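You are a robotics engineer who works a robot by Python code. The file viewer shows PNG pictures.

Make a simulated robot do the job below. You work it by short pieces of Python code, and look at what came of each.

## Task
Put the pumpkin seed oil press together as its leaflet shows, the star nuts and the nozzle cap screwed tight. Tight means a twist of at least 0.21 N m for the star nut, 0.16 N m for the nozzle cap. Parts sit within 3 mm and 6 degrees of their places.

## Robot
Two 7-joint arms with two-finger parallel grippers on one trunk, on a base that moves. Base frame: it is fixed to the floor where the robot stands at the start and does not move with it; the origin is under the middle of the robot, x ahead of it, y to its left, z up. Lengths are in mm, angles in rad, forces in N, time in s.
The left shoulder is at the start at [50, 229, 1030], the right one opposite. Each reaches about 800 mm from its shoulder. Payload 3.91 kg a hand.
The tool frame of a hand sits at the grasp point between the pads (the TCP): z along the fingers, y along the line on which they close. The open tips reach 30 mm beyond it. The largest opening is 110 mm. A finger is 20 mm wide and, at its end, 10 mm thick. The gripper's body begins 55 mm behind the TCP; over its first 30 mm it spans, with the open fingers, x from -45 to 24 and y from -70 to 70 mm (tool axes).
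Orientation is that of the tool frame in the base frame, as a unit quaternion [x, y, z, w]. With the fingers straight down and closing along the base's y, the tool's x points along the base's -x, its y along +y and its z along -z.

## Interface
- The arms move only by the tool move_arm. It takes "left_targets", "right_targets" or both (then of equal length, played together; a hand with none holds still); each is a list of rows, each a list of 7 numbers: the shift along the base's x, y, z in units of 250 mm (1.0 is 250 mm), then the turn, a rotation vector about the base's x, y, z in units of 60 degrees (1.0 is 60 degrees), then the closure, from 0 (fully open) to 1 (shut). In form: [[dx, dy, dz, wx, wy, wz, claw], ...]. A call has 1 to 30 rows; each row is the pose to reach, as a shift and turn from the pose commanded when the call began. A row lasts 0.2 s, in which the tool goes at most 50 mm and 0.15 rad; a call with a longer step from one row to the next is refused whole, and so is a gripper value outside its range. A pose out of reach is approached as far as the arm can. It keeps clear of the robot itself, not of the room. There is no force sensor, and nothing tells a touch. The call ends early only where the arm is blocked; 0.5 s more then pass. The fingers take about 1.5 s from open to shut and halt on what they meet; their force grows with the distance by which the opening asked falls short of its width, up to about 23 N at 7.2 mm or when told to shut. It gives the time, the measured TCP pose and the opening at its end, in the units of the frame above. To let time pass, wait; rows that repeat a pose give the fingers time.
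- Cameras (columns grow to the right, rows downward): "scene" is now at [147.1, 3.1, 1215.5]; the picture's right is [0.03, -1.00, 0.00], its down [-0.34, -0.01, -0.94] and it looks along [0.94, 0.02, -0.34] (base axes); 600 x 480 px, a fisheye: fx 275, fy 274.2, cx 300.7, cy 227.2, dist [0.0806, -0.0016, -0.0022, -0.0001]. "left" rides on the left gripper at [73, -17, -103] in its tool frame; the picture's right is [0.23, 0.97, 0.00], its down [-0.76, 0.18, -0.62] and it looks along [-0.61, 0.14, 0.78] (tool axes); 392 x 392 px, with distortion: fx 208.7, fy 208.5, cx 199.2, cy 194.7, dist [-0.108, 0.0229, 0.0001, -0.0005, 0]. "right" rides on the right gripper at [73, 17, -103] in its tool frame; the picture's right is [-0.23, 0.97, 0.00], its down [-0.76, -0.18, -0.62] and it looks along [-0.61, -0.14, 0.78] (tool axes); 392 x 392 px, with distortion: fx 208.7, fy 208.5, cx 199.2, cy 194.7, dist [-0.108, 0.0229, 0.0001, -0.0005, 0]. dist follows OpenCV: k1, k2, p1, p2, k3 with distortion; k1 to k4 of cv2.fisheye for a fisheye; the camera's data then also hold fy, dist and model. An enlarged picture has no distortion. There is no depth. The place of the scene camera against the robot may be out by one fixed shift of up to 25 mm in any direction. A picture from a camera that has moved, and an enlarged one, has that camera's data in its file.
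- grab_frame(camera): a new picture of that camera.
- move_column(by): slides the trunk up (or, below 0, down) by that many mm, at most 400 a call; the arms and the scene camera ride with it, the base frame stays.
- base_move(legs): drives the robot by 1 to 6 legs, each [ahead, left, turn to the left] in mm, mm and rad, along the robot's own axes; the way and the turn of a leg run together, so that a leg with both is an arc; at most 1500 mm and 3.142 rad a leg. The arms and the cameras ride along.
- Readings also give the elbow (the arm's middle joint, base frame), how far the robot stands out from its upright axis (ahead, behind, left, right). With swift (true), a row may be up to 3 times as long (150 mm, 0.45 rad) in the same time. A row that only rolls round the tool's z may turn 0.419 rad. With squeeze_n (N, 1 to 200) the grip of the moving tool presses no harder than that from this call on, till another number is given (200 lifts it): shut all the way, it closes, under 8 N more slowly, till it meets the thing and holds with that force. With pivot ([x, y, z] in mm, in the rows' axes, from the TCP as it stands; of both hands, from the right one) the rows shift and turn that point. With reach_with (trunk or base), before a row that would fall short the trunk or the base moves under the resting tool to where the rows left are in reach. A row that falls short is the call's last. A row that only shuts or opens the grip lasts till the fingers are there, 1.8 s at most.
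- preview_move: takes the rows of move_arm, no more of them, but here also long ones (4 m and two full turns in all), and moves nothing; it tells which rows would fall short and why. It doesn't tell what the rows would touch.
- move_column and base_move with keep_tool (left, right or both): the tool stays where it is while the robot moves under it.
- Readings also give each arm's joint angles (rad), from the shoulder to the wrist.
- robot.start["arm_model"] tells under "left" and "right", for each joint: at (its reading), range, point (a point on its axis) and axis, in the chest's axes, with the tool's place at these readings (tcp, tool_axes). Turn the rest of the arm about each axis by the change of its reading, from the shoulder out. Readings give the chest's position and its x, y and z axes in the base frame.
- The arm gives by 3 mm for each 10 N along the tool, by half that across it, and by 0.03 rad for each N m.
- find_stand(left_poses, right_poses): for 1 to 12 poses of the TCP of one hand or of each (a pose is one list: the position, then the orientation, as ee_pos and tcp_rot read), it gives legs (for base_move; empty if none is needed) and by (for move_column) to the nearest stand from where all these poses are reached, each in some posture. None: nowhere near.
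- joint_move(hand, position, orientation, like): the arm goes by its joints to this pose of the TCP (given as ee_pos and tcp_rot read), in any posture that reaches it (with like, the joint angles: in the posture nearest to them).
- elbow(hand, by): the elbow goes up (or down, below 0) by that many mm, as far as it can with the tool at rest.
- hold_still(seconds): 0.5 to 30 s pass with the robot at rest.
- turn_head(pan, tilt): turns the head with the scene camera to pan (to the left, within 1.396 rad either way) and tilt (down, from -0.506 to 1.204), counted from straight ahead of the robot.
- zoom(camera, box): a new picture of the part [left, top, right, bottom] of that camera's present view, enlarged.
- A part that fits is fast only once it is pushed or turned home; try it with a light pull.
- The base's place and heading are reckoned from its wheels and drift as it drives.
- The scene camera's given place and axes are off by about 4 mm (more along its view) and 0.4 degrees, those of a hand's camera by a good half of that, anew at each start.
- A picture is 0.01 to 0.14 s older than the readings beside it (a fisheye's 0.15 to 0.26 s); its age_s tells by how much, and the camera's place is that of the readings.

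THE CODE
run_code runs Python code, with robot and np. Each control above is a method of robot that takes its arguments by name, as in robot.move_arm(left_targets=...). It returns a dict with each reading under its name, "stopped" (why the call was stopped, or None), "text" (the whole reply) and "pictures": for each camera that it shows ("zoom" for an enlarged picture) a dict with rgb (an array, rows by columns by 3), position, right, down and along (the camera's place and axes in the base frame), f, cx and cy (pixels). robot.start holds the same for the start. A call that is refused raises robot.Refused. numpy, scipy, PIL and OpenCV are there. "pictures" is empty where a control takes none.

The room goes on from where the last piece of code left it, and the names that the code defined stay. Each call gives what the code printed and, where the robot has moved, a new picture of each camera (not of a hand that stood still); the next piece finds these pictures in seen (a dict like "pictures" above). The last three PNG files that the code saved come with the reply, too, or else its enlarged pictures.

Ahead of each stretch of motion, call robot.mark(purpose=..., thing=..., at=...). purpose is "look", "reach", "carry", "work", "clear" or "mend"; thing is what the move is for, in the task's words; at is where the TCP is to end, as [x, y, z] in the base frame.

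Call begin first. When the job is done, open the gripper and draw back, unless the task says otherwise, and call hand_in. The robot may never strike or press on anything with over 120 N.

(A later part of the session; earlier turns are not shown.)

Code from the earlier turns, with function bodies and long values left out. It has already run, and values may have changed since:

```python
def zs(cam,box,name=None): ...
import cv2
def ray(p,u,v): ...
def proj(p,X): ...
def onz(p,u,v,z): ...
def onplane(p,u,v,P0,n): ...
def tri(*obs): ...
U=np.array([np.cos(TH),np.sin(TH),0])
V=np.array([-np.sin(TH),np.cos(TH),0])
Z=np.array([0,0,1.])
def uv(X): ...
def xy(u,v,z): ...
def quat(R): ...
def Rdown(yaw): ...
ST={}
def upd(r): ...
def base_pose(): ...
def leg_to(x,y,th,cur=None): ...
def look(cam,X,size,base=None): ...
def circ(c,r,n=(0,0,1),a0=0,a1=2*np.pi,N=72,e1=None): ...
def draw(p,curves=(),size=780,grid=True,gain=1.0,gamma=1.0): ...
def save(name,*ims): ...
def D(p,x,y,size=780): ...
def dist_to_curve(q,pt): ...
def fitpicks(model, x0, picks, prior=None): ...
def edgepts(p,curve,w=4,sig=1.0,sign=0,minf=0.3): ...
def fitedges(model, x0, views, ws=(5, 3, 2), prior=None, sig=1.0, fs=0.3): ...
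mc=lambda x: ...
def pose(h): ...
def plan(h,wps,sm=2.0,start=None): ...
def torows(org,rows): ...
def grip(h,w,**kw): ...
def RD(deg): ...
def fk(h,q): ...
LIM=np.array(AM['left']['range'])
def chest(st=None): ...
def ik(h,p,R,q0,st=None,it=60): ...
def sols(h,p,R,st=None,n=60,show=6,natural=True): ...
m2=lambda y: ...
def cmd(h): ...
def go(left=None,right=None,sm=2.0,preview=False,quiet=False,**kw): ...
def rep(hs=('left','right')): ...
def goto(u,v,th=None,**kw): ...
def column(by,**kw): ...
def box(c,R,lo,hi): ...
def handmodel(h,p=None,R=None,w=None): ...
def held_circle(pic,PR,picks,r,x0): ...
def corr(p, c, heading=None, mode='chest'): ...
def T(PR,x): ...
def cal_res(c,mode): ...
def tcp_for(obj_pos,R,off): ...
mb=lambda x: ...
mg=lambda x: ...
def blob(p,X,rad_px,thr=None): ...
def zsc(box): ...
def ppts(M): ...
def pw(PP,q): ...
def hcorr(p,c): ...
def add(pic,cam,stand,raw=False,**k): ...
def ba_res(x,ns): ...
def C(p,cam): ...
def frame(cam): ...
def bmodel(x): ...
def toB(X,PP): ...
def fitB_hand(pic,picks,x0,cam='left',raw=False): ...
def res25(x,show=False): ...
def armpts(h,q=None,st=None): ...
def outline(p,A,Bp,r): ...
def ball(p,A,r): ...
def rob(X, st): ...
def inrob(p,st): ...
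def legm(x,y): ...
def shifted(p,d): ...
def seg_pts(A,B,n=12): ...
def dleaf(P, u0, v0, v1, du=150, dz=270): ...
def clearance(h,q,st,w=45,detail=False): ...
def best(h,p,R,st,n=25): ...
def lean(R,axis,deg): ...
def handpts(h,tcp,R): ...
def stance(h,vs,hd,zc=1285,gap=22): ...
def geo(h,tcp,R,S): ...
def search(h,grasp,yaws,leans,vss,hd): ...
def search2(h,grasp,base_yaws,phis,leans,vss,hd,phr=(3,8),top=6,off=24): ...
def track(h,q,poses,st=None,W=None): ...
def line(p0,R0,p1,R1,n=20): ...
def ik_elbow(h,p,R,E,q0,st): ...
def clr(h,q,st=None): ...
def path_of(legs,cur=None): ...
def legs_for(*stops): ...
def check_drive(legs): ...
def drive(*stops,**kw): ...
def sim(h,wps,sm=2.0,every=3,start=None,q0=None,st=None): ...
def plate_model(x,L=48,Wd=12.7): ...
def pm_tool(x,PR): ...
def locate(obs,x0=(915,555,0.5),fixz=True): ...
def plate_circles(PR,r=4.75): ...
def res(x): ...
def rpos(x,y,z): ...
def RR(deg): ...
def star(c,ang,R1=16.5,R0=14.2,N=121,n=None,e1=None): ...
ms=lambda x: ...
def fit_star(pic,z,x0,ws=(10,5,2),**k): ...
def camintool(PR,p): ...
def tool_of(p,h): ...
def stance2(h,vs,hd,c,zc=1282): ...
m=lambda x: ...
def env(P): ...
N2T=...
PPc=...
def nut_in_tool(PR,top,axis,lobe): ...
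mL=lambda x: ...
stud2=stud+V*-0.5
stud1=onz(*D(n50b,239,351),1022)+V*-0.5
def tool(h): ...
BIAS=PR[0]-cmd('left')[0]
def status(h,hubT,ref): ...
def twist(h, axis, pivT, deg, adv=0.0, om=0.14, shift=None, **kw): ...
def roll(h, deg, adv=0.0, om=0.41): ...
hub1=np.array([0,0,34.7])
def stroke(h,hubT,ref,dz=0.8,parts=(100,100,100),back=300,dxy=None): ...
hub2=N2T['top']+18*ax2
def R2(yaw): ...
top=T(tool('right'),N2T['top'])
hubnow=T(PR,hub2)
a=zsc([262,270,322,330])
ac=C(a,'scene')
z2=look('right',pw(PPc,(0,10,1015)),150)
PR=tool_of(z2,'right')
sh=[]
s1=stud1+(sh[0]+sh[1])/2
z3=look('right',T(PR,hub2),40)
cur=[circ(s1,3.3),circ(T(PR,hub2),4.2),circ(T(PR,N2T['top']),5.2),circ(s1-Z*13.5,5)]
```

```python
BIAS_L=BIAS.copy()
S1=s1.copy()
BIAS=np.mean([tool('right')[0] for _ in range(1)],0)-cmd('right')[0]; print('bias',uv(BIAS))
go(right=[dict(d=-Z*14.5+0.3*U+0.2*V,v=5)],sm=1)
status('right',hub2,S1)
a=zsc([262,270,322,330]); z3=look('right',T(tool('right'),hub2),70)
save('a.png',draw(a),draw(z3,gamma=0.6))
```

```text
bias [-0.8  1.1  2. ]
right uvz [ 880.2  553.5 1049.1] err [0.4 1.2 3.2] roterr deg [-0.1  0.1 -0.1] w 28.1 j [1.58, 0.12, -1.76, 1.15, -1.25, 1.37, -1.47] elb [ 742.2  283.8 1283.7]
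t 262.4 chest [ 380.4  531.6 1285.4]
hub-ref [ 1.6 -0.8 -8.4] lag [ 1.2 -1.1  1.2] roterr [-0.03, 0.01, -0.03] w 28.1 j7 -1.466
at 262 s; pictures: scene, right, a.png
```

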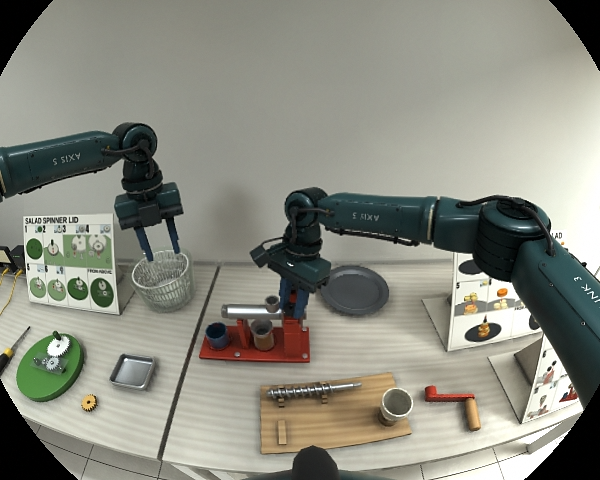

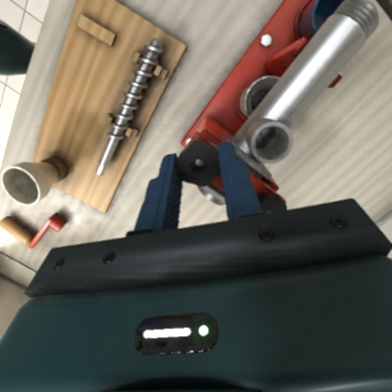

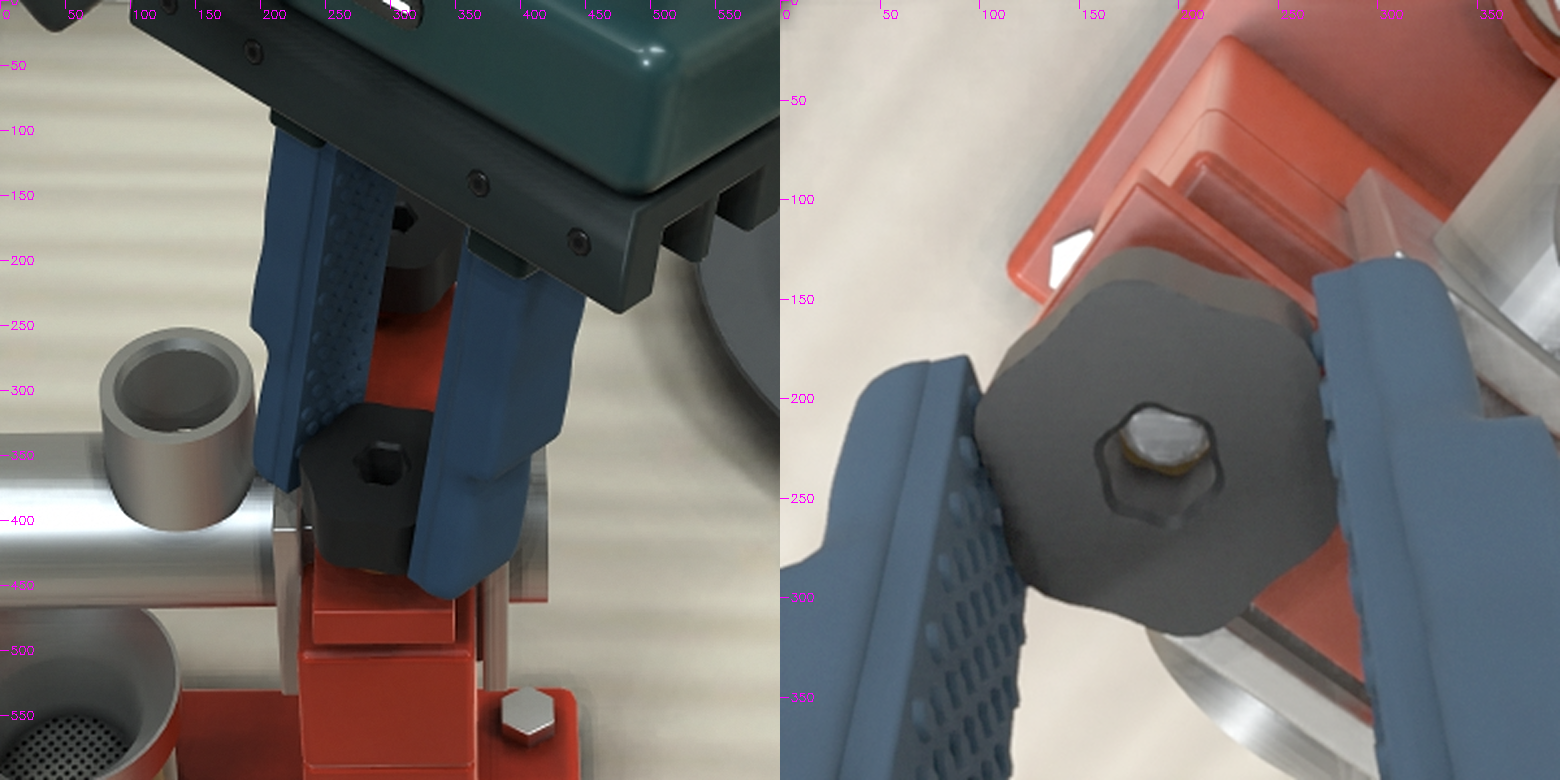

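```python
print(np.round(LIM,2).tolist())
robot.mark(purpose='work',thing='star nut',at=cmd('right')[0].tolist())
twist('right',-Z,hub2,180,adv=0.6,om=0.145,shift=0.6*U-0.5*V)
status('right',hub2,S1)
a=zsc([262,270,322,330]); z3=look('right',T(tool('right'),hub2),70)
save('a.png',draw(a),draw(z3,gamma=0.6))
rep(['right'])
```

```text
[[-1.15, 2.97], [-0.4, 2.57], [-2.57, 2.57], [0.03, 2.51], [-2.86, 2.86], [-2.01, 2.01], [-3.0, 3.0]]
hub-ref [ 2.1 -4.  -8.9] lag [ 1.1 -3.6  1.3] roterr [-0.19, -0.09, -0.04] w 28.1 j7 2.042
right uvz [ 870.   561.  1048.9] err [-0.2  0.3  3.6] roterr deg [-0.2 -0.1 -0.2] w 28.1 j [1.77, -0.02, -2.0, 1.36, -1.49, 1.3, 2.04] elb [ 733.4  326.9 1336.9]
t 267.2 chest [ 380.2  532.7 1284.9]
at 267 s; pictures: scene, right, a.png
```

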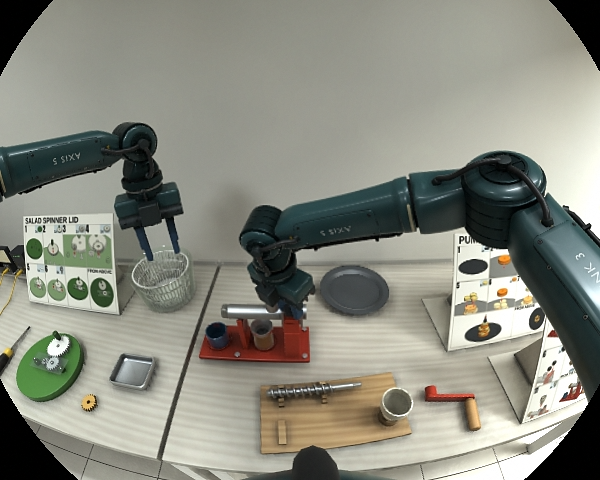

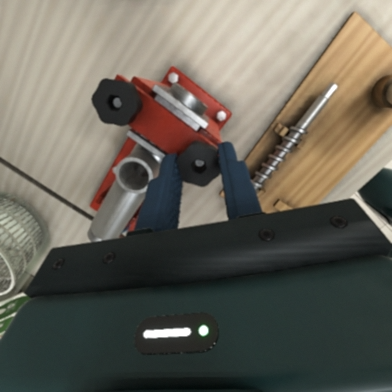

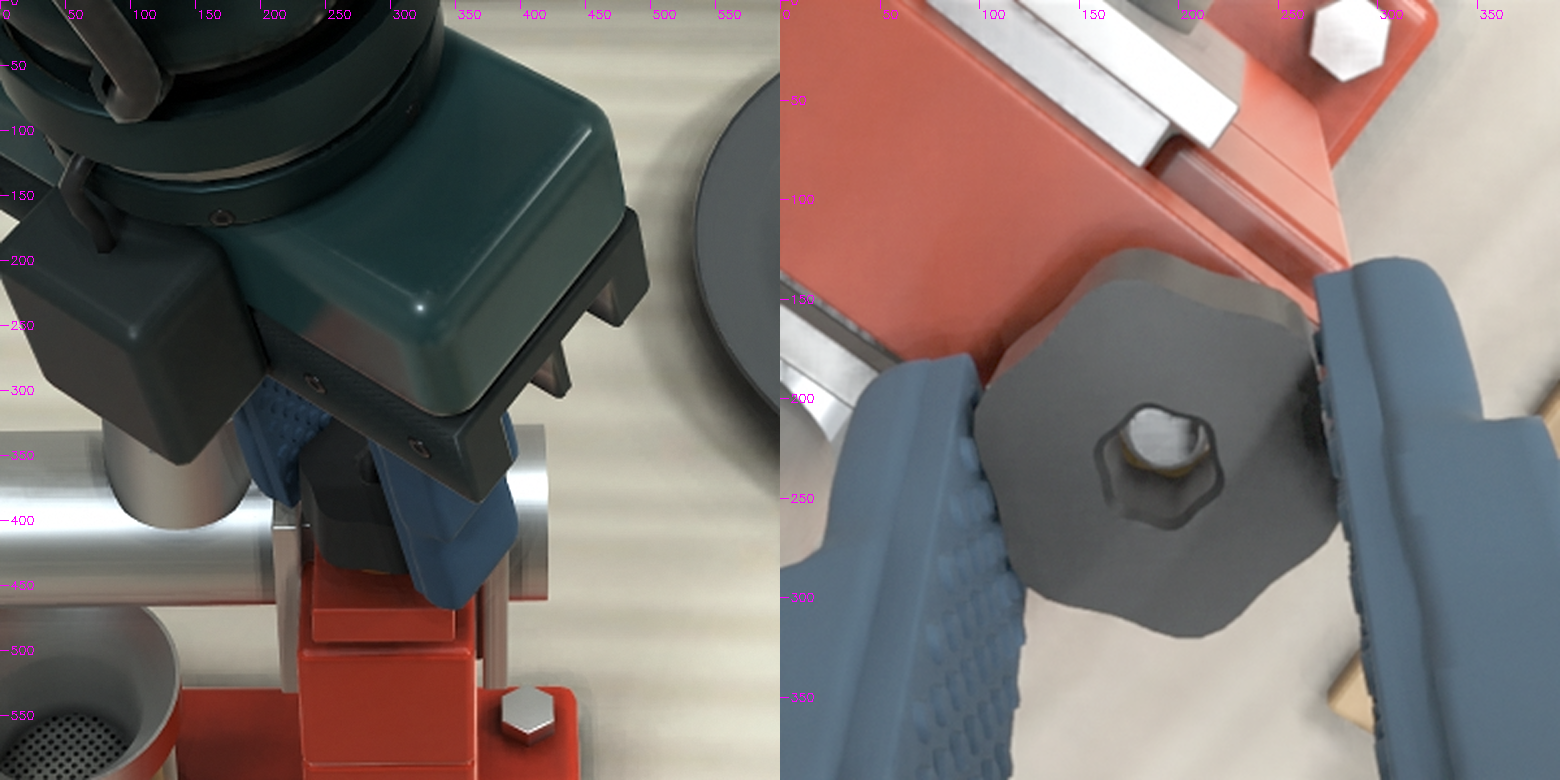

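```python
pc=np.array([*stud1[:2],1045.8])
go(right=[dict(w=40,t=2),dict(p=pc,R=RD(-220))],sm=0.7,quiet=True)
roll('right',-240)
rep(['right'])
z3=look('right',stud1+Z*9,70); PR=tool_of(z3,'right'); a=zsc([262,270,322,330])
save('a.png',draw(a),draw(z3,[circ(T(PR,[0,0,16.7]),5.2),circ(T(PR,[0,0,16.7]),15.6)],gamma=0.6))
```

```text
right uvz [ 875.1  555.4 1046. ] err [-0.3  0.4  0.2] roterr deg [ 0.1 -0.1  0.1] w 39.5 j [1.59, 0.1, -1.76, 1.28, -1.5, 1.4, -2.32] elb [ 740.4  293.1 1284.6]
t 271.2 chest [ 381.6  531.6 1284.9]
at 271 s; pictures: scene, right, a.png
```

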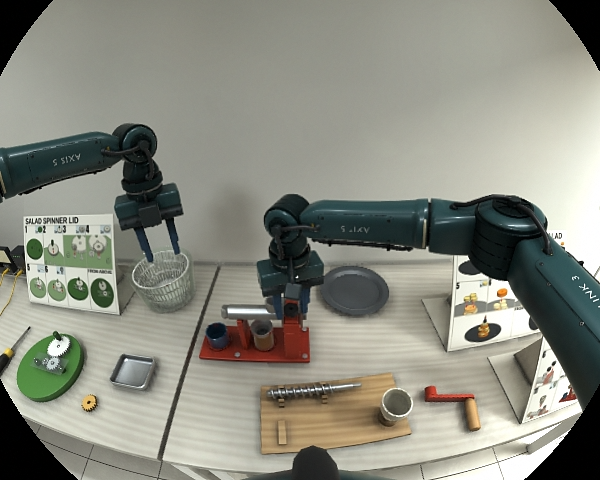

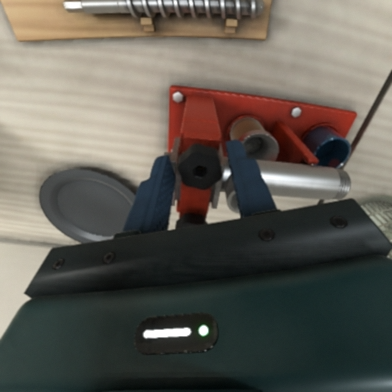

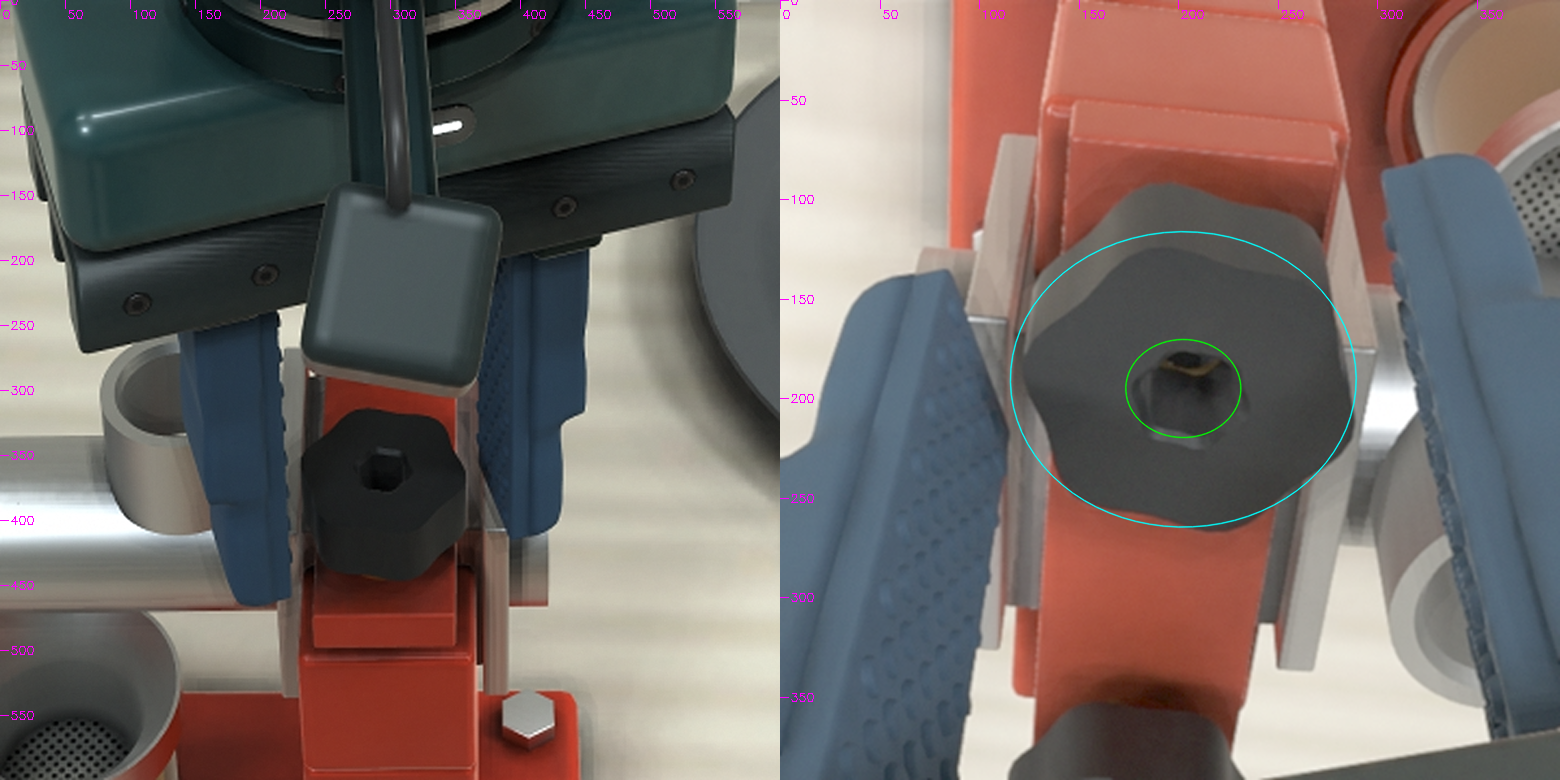

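```python
BIAS=np.zeros(3)
grip('right',0); status('right',hub1,stud1)
roll('right',300,om=0.35); status('right',hub1,stud1); rep(['right'])
a=zsc([262,270,322,330]); z3=look('right',stud1+Z*9,70)
save('a.png',draw(a),draw(z3,gamma=0.6))
```

```text
right width 27.9
hub-ref [-0.7  0.9 -9.9] lag [-0.8  0.9  1. ] roterr [0.11, -0.21, 0.05] w 27.9 j7 -2.32
hub-ref [ -0.9   0.4 -10.9] lag [-0.9  0.4 -0. ] roterr [0.06, 0.08, 0.04] w 27.9 j7 2.885
right uvz [ 875.   557.  1045.4] err [-0.4  2.  -0.4] roterr deg [0.1 0.1 0.1] w 27.9 j [1.74, 0.05, -1.99, 1.28, -1.27, 1.24, 2.88] elb [ 742.1  304.6 1328.3]
t 275.5 chest [ 382.3  531.9 1283.4]
at 275 s; pictures: scene, right, a.png
```

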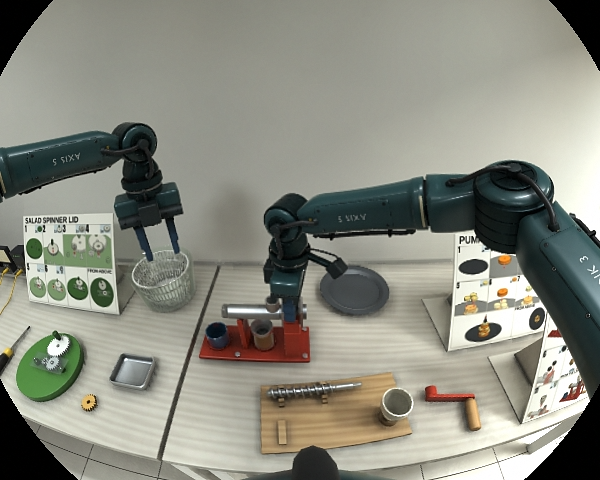

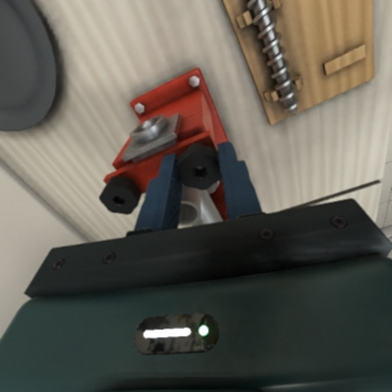

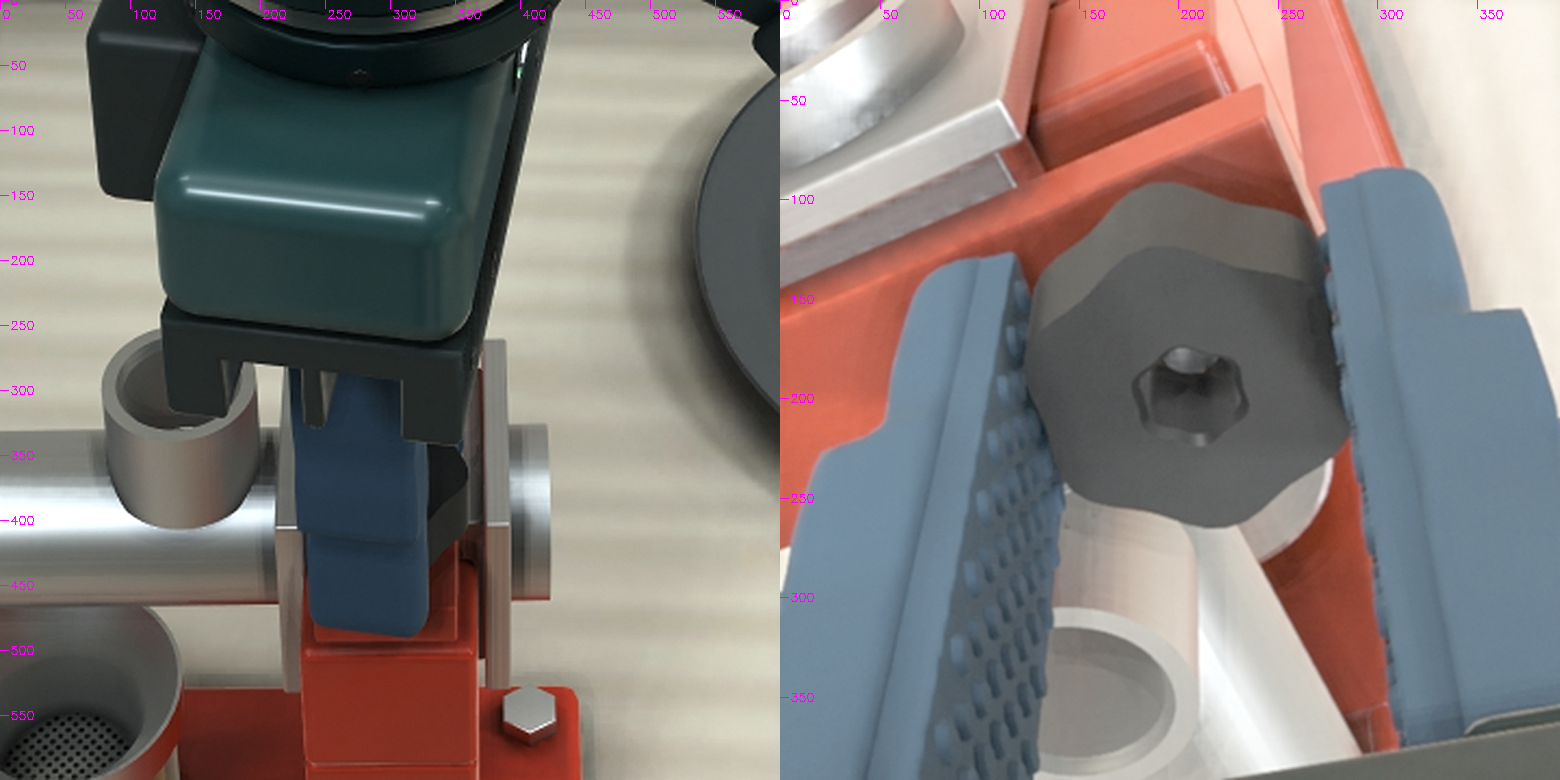

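```python
def stroke(h,hubT,ref,dz=0.8,parts=(100,100,100),back=300,dxy=None,om=0.3):
    go(**{h:[dict(w=40,t=2,d=-Z*dz+(0 if dxy is None else dxy))]},sm=0.5,quiet=True)
    roll(h,-back)
    grip(h,0); w0=ST[h+'_width']
    e0,re0=status(h,hubT,ref); done=0
    for d in parts:
        roll(h,d,om=om); done+=d
        e,re=status(h,hubT,ref)
        if abs(re[2])>0.75 or ST[h+'_width']>w0+0.7: print('resists after',done); return done,True
    return done,False
d,t=stroke('right',hub1,stud1,dz=1.0,parts=(300,),om=0.38)
if not t: d,t=stroke('right',hub1,stud1,dz=1.0,parts=(300,),om=0.38)
a=zsc([262,270,322,330]); z3=look('right',stud1+Z*9,70)
save('a.png',draw(a),draw(z3,gamma=0.6))
```

```text
right width 28.1
hub-ref [  0.1   1.3 -10.6] lag [0.1 1.2 1.3] roterr [0.19, 0.04, 0.2] w 28.1 j7 -2.321
hub-ref [  0.2   0.3 -11.2] lag [0.1 0.2 0.7] roterr [0.07, -0.17, -0.07] w 28.1 j7 2.894
right width 28.0
hub-ref [ -1.   -0.1 -12.2] lag [-1.  -0.1  0.7] roterr [0.04, -0.01, 0.23] w 28.0 j7 -2.32
hub-ref [ -1.3   0.8 -12.9] lag [-1.4  0.7  0. ] roterr [0.16, -0.17, -0.06] w 28.0 j7 2.892
at 292 s; pictures: scene, a.png
```

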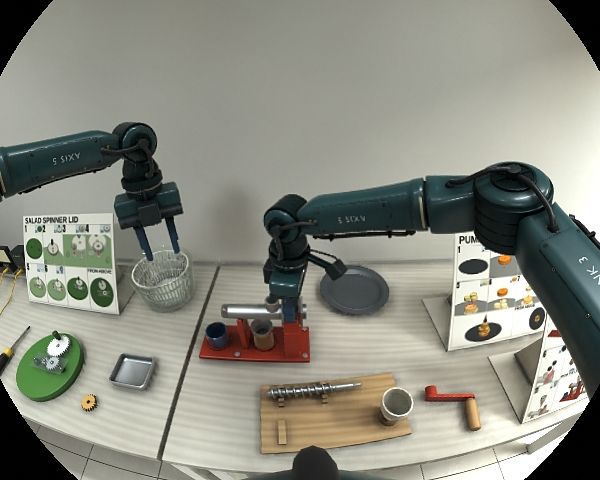

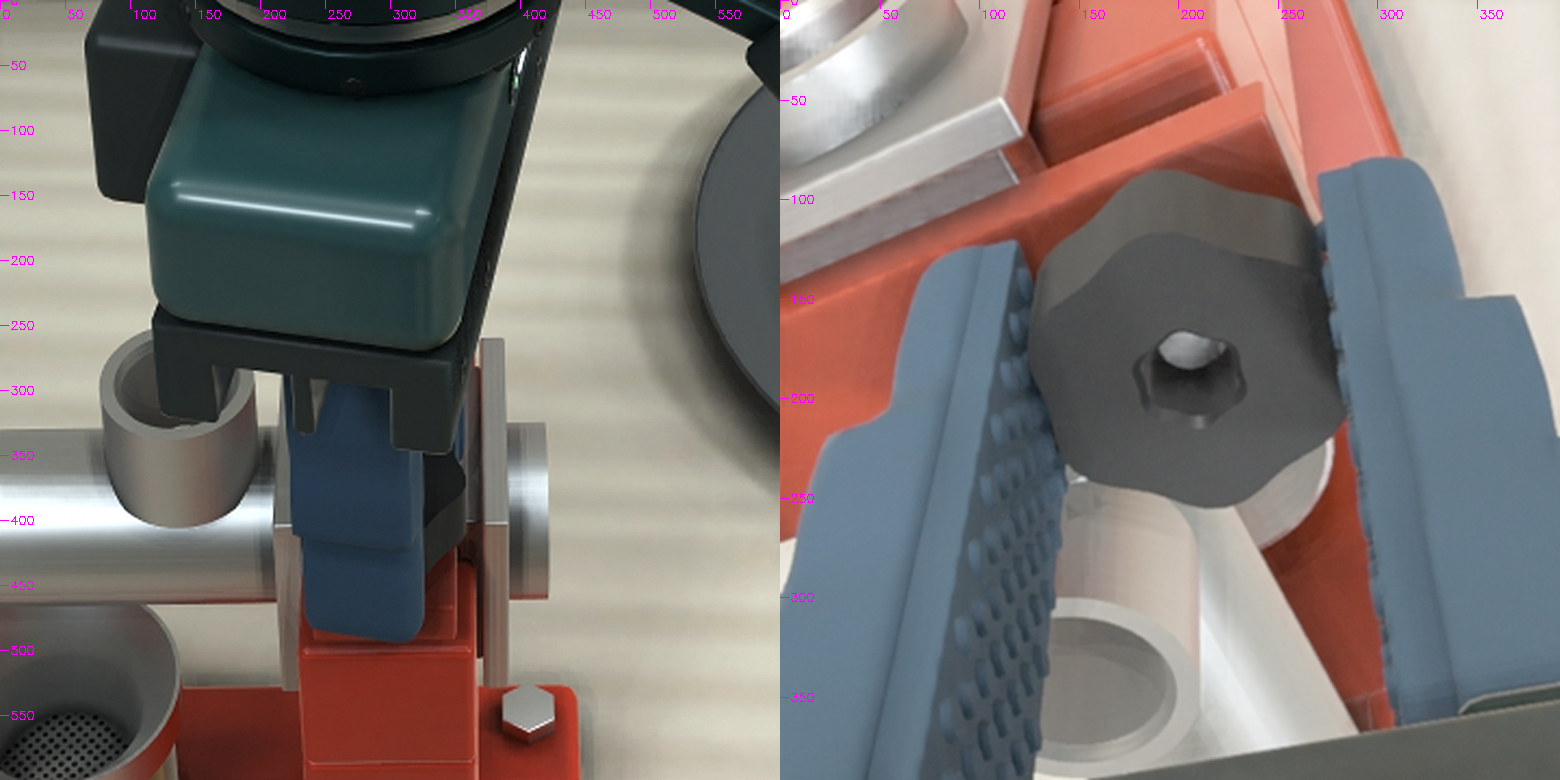

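```python
d,t=stroke('right',hub1,stud1,dz=0.9,parts=(180,60,60),om=0.3)
a=zsc([262,270,322,330]); z3=look('right',stud1+Z*9,70)
save('a.png',draw(a),draw(z3,gamma=0.6))
```

```text
right width 27.9
hub-ref [ -1.4   0.2 -13. ] lag [-1.6  0.2  0.8] roterr [0.06, -0.25, 0.07] w 27.9 j7 -2.314
hub-ref [  1.5   1.6 -13.8] lag [ 1.4  1.5 -0. ] roterr [0.23, -0.05, 0.05] w 27.9 j7 0.812
hub-ref [  0.3   2.3 -14.4] lag [ 0.2  2.2 -0.6] roterr [0.1, -0.18, -0.31] w 27.9 j7 1.862
hub-ref [ -0.6  -0.1 -14.2] lag [-0.6 -0.  -0.4] roterr [-0.1, -0.07, -0.2] w 27.9 j7 2.897
at 302 s; pictures: scene, a.png
```

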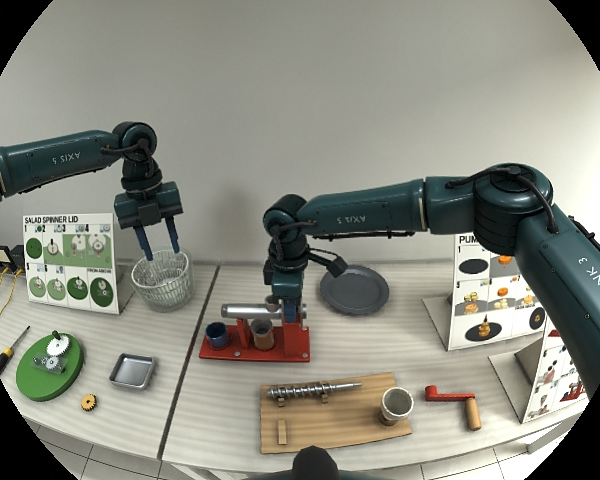

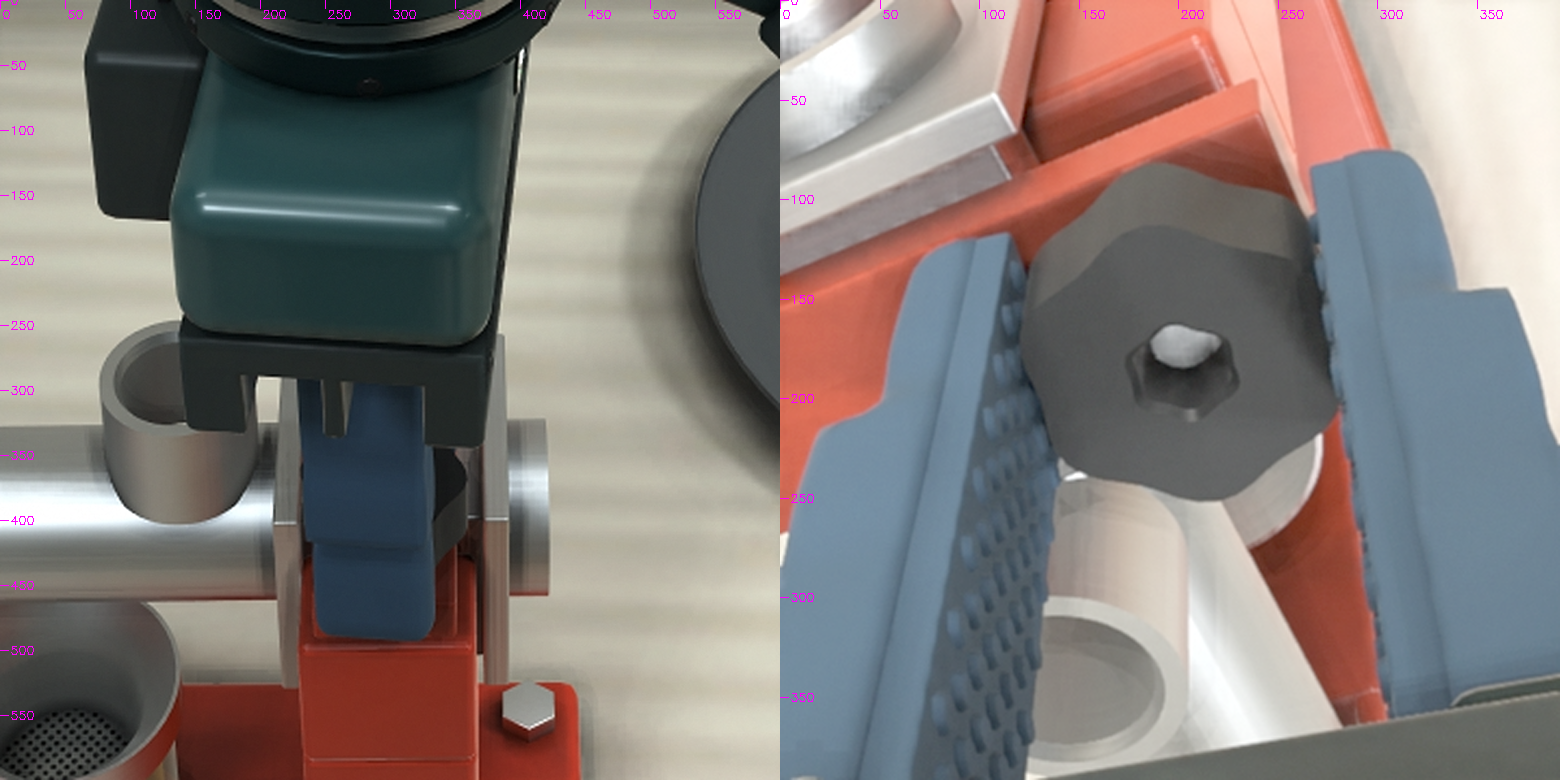

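```python
def stroke2(h,hubT,ref,dz=0.8,parts=(100,100,100),back=300,dxy=None,om=0.3,regrip=True):
    if regrip:
        go(**{h:[dict(w=40,t=2,d=-Z*dz+(0 if dxy is None else dxy))]},sm=0.5,quiet=True)
        roll(h,-back)
        grip(h,0)
    w0=ST[h+'_width']
    e0,re0=status(h,hubT,ref); done=0
    for d in parts:
        roll(h,d,om=om); done+=d
        e,re=status(h,hubT,ref)
        if re[2]>0.5 or ST[h+'_width']>w0+0.7: print('resists after',done); return done,True
    return done,False
d,t=stroke2('right',hub1,stud1,dz=0.4,parts=(60,40,40,40),om=0.25)
z3=look('right',stud1+Z*9,70); a=zsc([262,270,322,330])
save('a.png',draw(a),draw(z3,gamma=0.6))
```

```text
right width 27.9
hub-ref [ -0.4  -0.1 -13.4] lag [-0.5 -0.   0.8] roterr [-0.1, -0.15, 0.16] w 27.9 j7 -2.318
hub-ref [ -1.9   1.8 -13.9] lag [-1.8  1.8  0.3] roterr [-0.1, 0.15, 0.08] w 27.9 j7 -1.276
hub-ref [ -0.1   0.8 -12.7] lag [0.  0.7 1.5] roterr [0.14, 0.16, 0.32] w 28.0 j7 -0.585
hub-ref [ -1.8  -0.1 -13.8] lag [-1.8 -0.2  0.4] roterr [0.15, 0.0, 0.25] w 27.3 j7 0.119
hub-ref [ -1.8   0.3 -12.8] lag [-1.7  0.3  1.4] roterr [0.01, 0.16, 0.45] w 27.4 j7 0.812
at 311 s; pictures: scene, right, a.png
```

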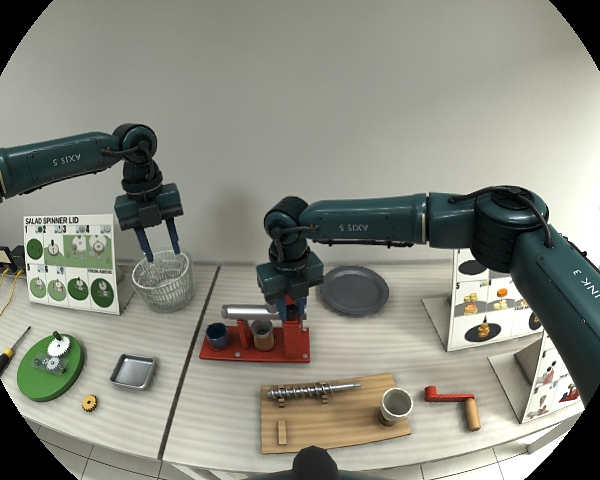

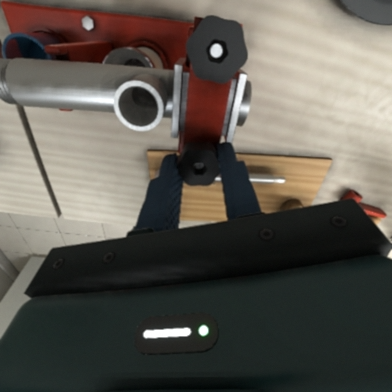

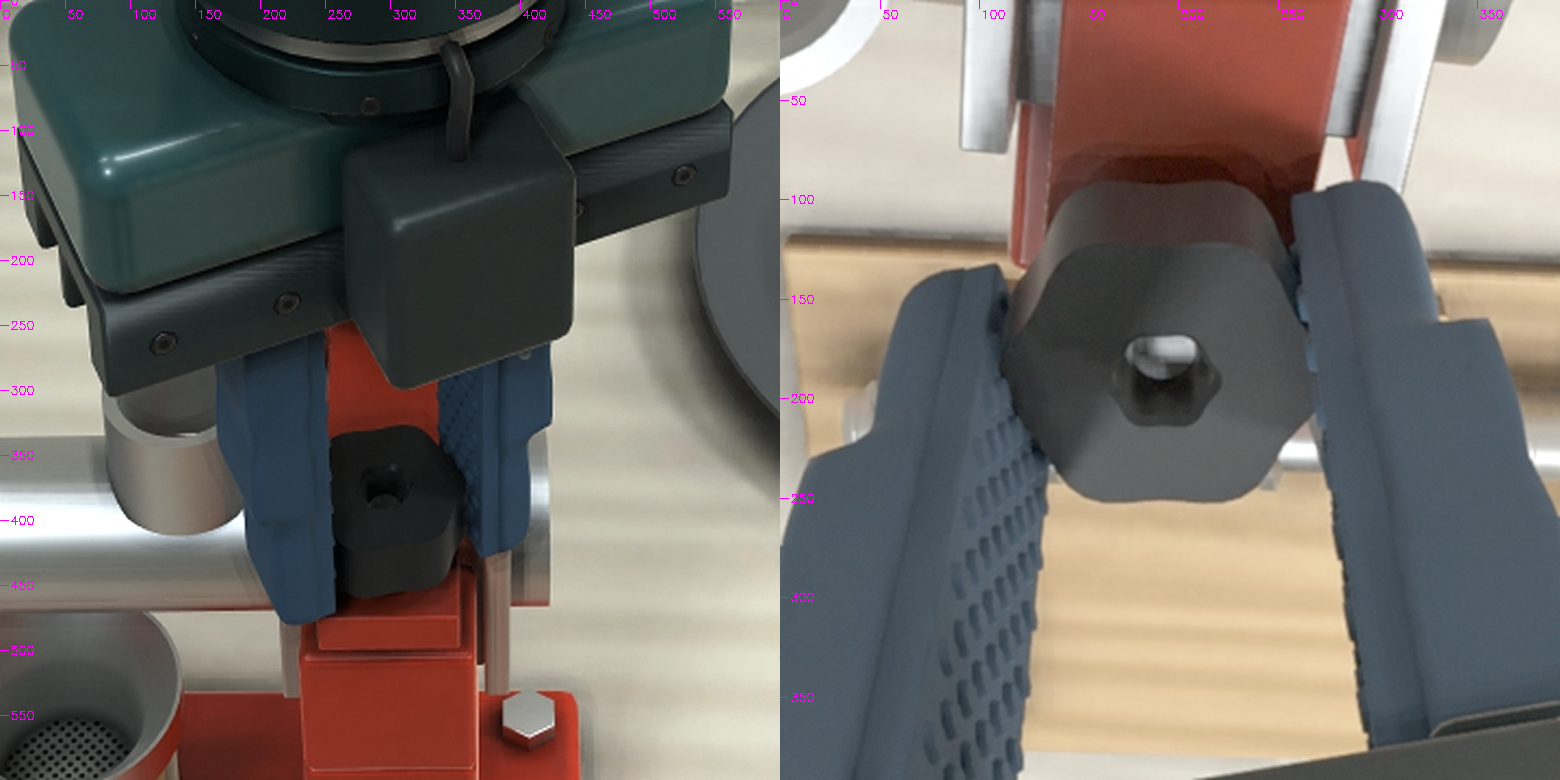

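```python
def nutang(h,zc=None,show=True,x0=None):
    # angle of the hex hole/lobes in the tool frame, by matching the top face outline (gradient score)
    PR=tool(h); z=look(h,T(PR,[0,0,17]),50); PR=tool_of(z,h)
    g=cv2.GaussianBlur(np.log(z['rgb'].astype(np.float32).mean(2)+8),(0,0),1.2); gx=cv2.Sobel(g,cv2.CV_32F,1,0); gy=cv2.Sobel(g,cv2.CV_32F,0,1)
    from scipy.ndimage import map_coordinates
    th=np.linspace(0,2*np.pi,180,endpoint=False)
    def curve(a,dx,dy,dz): 
        r=14.55+1.05*np.cos(6*(th-np.radians(a))); return np.array([T(PR,[dx+ri*np.cos(t),dy+ri*np.sin(t),dz]) for ri,t in zip(r,th)])
    def score(x):
        q=proj(z,curve(*x,17)); t=np.roll(q,-1,0)-np.roll(q,1,0); n=np.c_[t[:,1],-t[:,0]]; n/=np.linalg.norm(n,axis=1)[:,None]
        s=map_coordinates(gx,[q[:,1],q[:,0]],order=1,mode='nearest')*n[:,0]+map_coordinates(gy,[q[:,1],q[:,0]],order=1,mode='nearest')*n[:,1]
        return np.minimum(np.abs(s),0.35).mean()
    best=max((score((a,dx,dy)),a,dx,dy) for a in range(0,60,4) for dx in np.arange(-2,2.1,.5) for dy in np.arange(-1,1.1,.5))
    from scipy.optimize import minimize
    r=minimize(lambda x:-score(x),best[1:],method='Nelder-Mead',options=dict(xatol=.05,fatol=1e-5,initial_simplex=np.array(best[1:])+np.vstack([np.zeros(3),np.diag([2,.3,.3])])))
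    a=(r.x[0]+30)%60-30; print('lobe angle in tool',round(a,1),'offset',np.round(r.x[1:],2).tolist(),'score',round(-r.fun,3))
    return a,draw(z,[curve(*r.x,17)],gamma=0.6)
an,im=nutang('right'); save('a.png',im)
```

```text
lobe angle in tool -16.5 offset [1.13, 0.1] score 0.282
at 311 s; pictures: a.png
```

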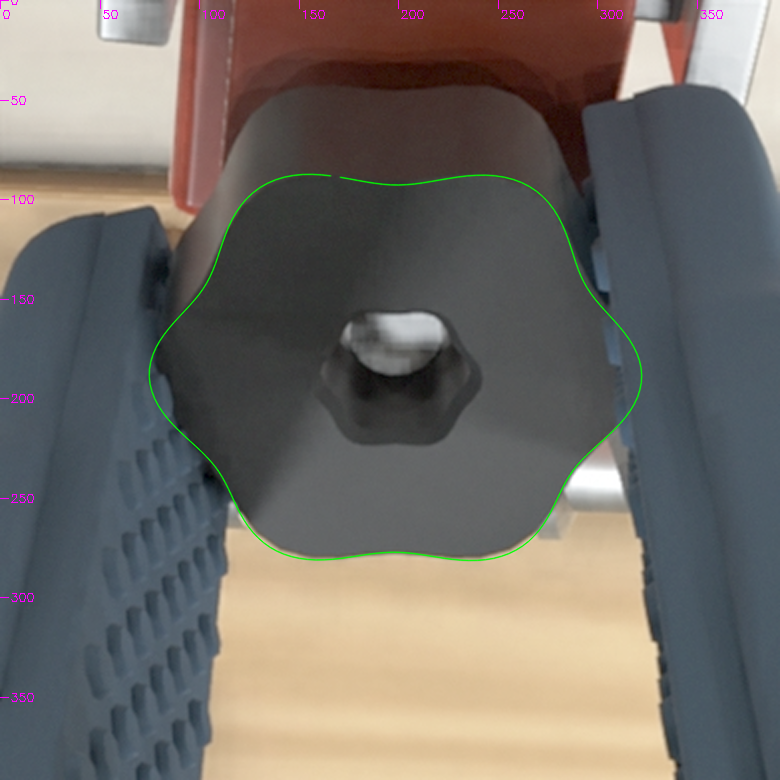

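```python
roll('right',24,om=0.14); status('right',hub1,stud1)
an,im=nutang('right'); a=zsc([262,270,322,330]); save('a.png',im,draw(a))
```

```text
hub-ref [ -0.4   1.8 -13.7] lag [-0.3  1.7  0.5] roterr [0.24, 0.16, 0.57] w 27.4 j7 1.223
lobe angle in tool -18.8 offset [0.67, 0.04] score 0.315
at 312 s; pictures: scene, right, a.png
```

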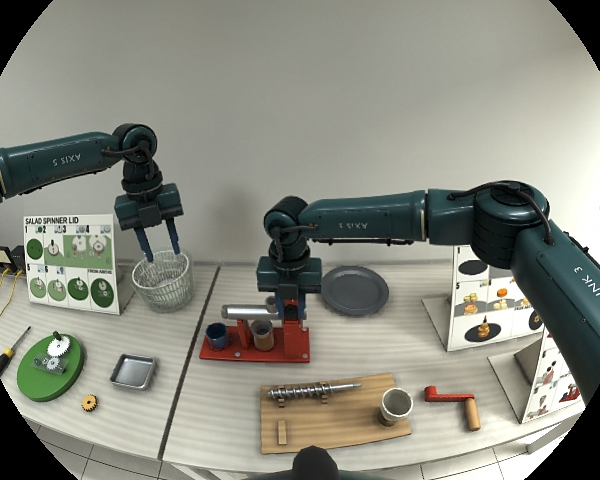

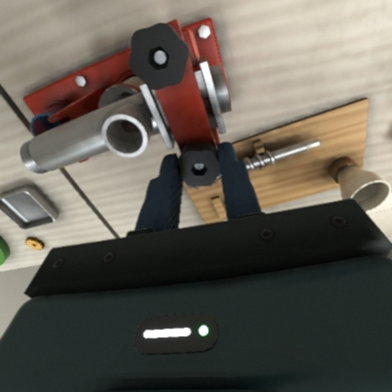

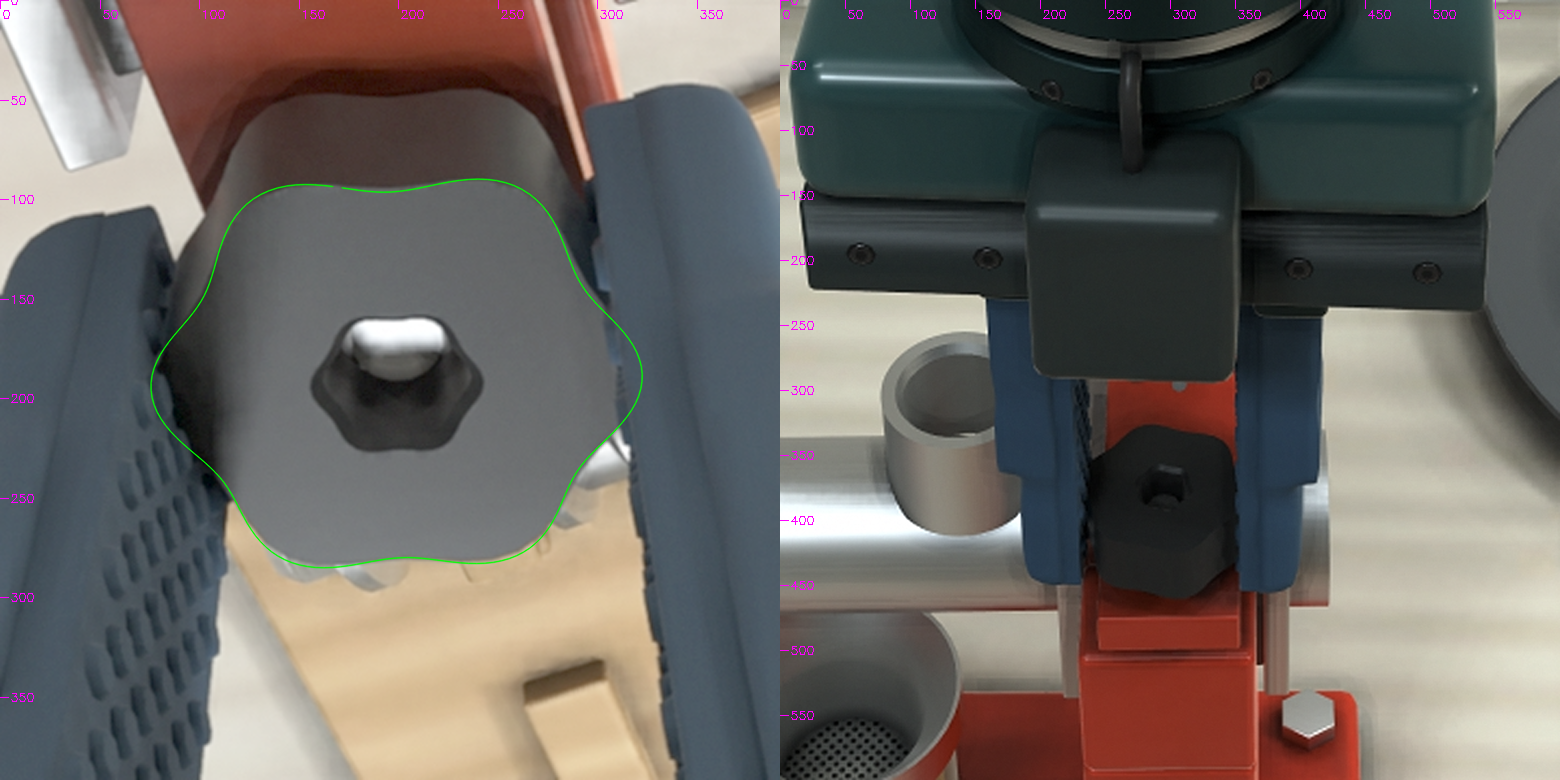

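```python
roll('right',30,om=0.14); status('right',hub1,stud1)
an,im=nutang('right'); a=zsc([262,270,322,330]); save('a.png',im,draw(a))
```

```text
hub-ref [  1.3   0.1 -13.1] lag [1.2 0.  1.1] roterr [0.15, -0.14, 0.11] w 27.4 j7 1.754
lobe angle in tool 16.8 offset [-0.41, 0.11] score 0.299
at 314 s; pictures: scene, right, a.png
```

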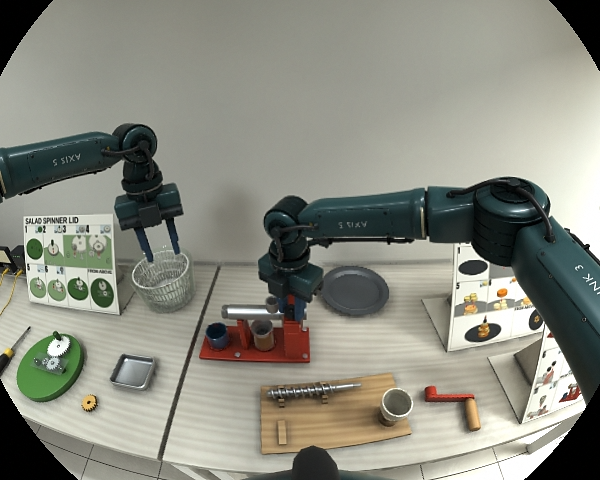

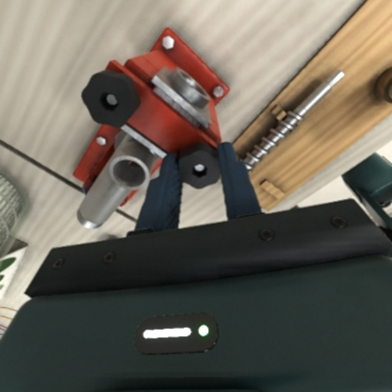

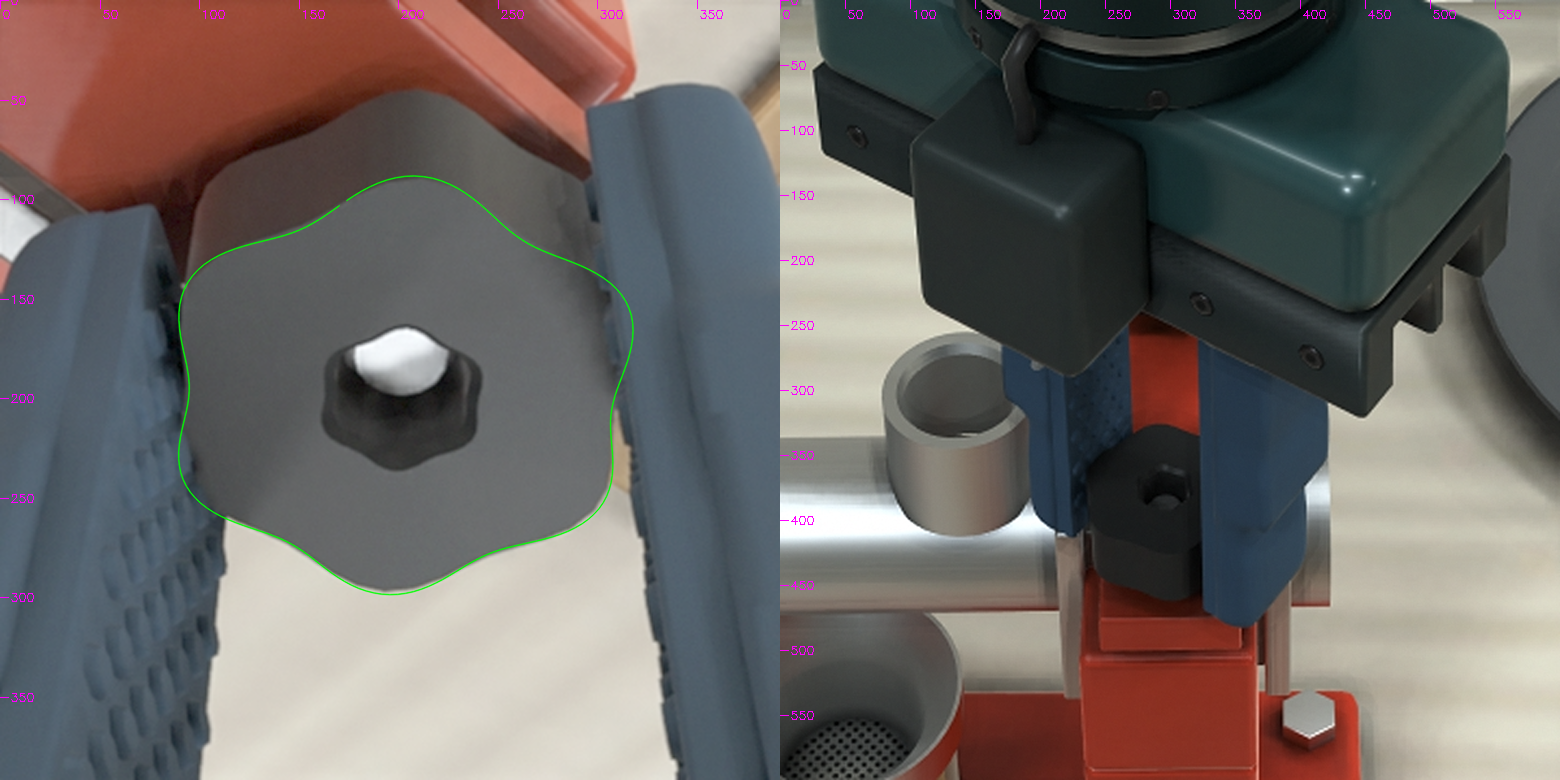

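```python
p0,R0=cmd('right'); print(uv(p0))
pf=np.array([*stud2[:2],1042.8])
wps=[dict(w=42,t=2),dict(d=Z*24,R=RD(-190)),dict(p=pf+Z*24,R=RD(-112)),dict(p=pf,R=RD(-90))]
q=sim('right',wps,every=0); print(np.round(q,2))
robot.mark(purpose='reach',thing='star nut',at=pf.tolist())
go(right=wps,sm=1.2)
an,im=nutang('right'); a=zsc([262,262,322,322]); save('a.png',im,draw(a))
```

```text
[ 875.4  555.  1042.5]
worst {'fore': 262, 'upper': 253, 'hand': 221, 'tip': 163, 'lim': 0.35, 'err': -0.0}
[ 1.6 -0.1 -1.8  0.8 -1.4  1.4 -0.7]
right uvz [ 942.3  557.5 1043.9] err [-0.9  1.8  1.1] roterr deg [-0.1  0.2 -0.2] w 41.5 j [1.56, -0.06, -1.77, 0.83, -1.44, 1.42, -0.68] elb [ 741.   341.9 1278.6]
t 317.7 chest [ 381.2  533.3 1285.6]
lobe angle in tool 2.6 offset [0.07, 1.16] score 0.337
at 318 s; pictures: scene, right, a.png
```

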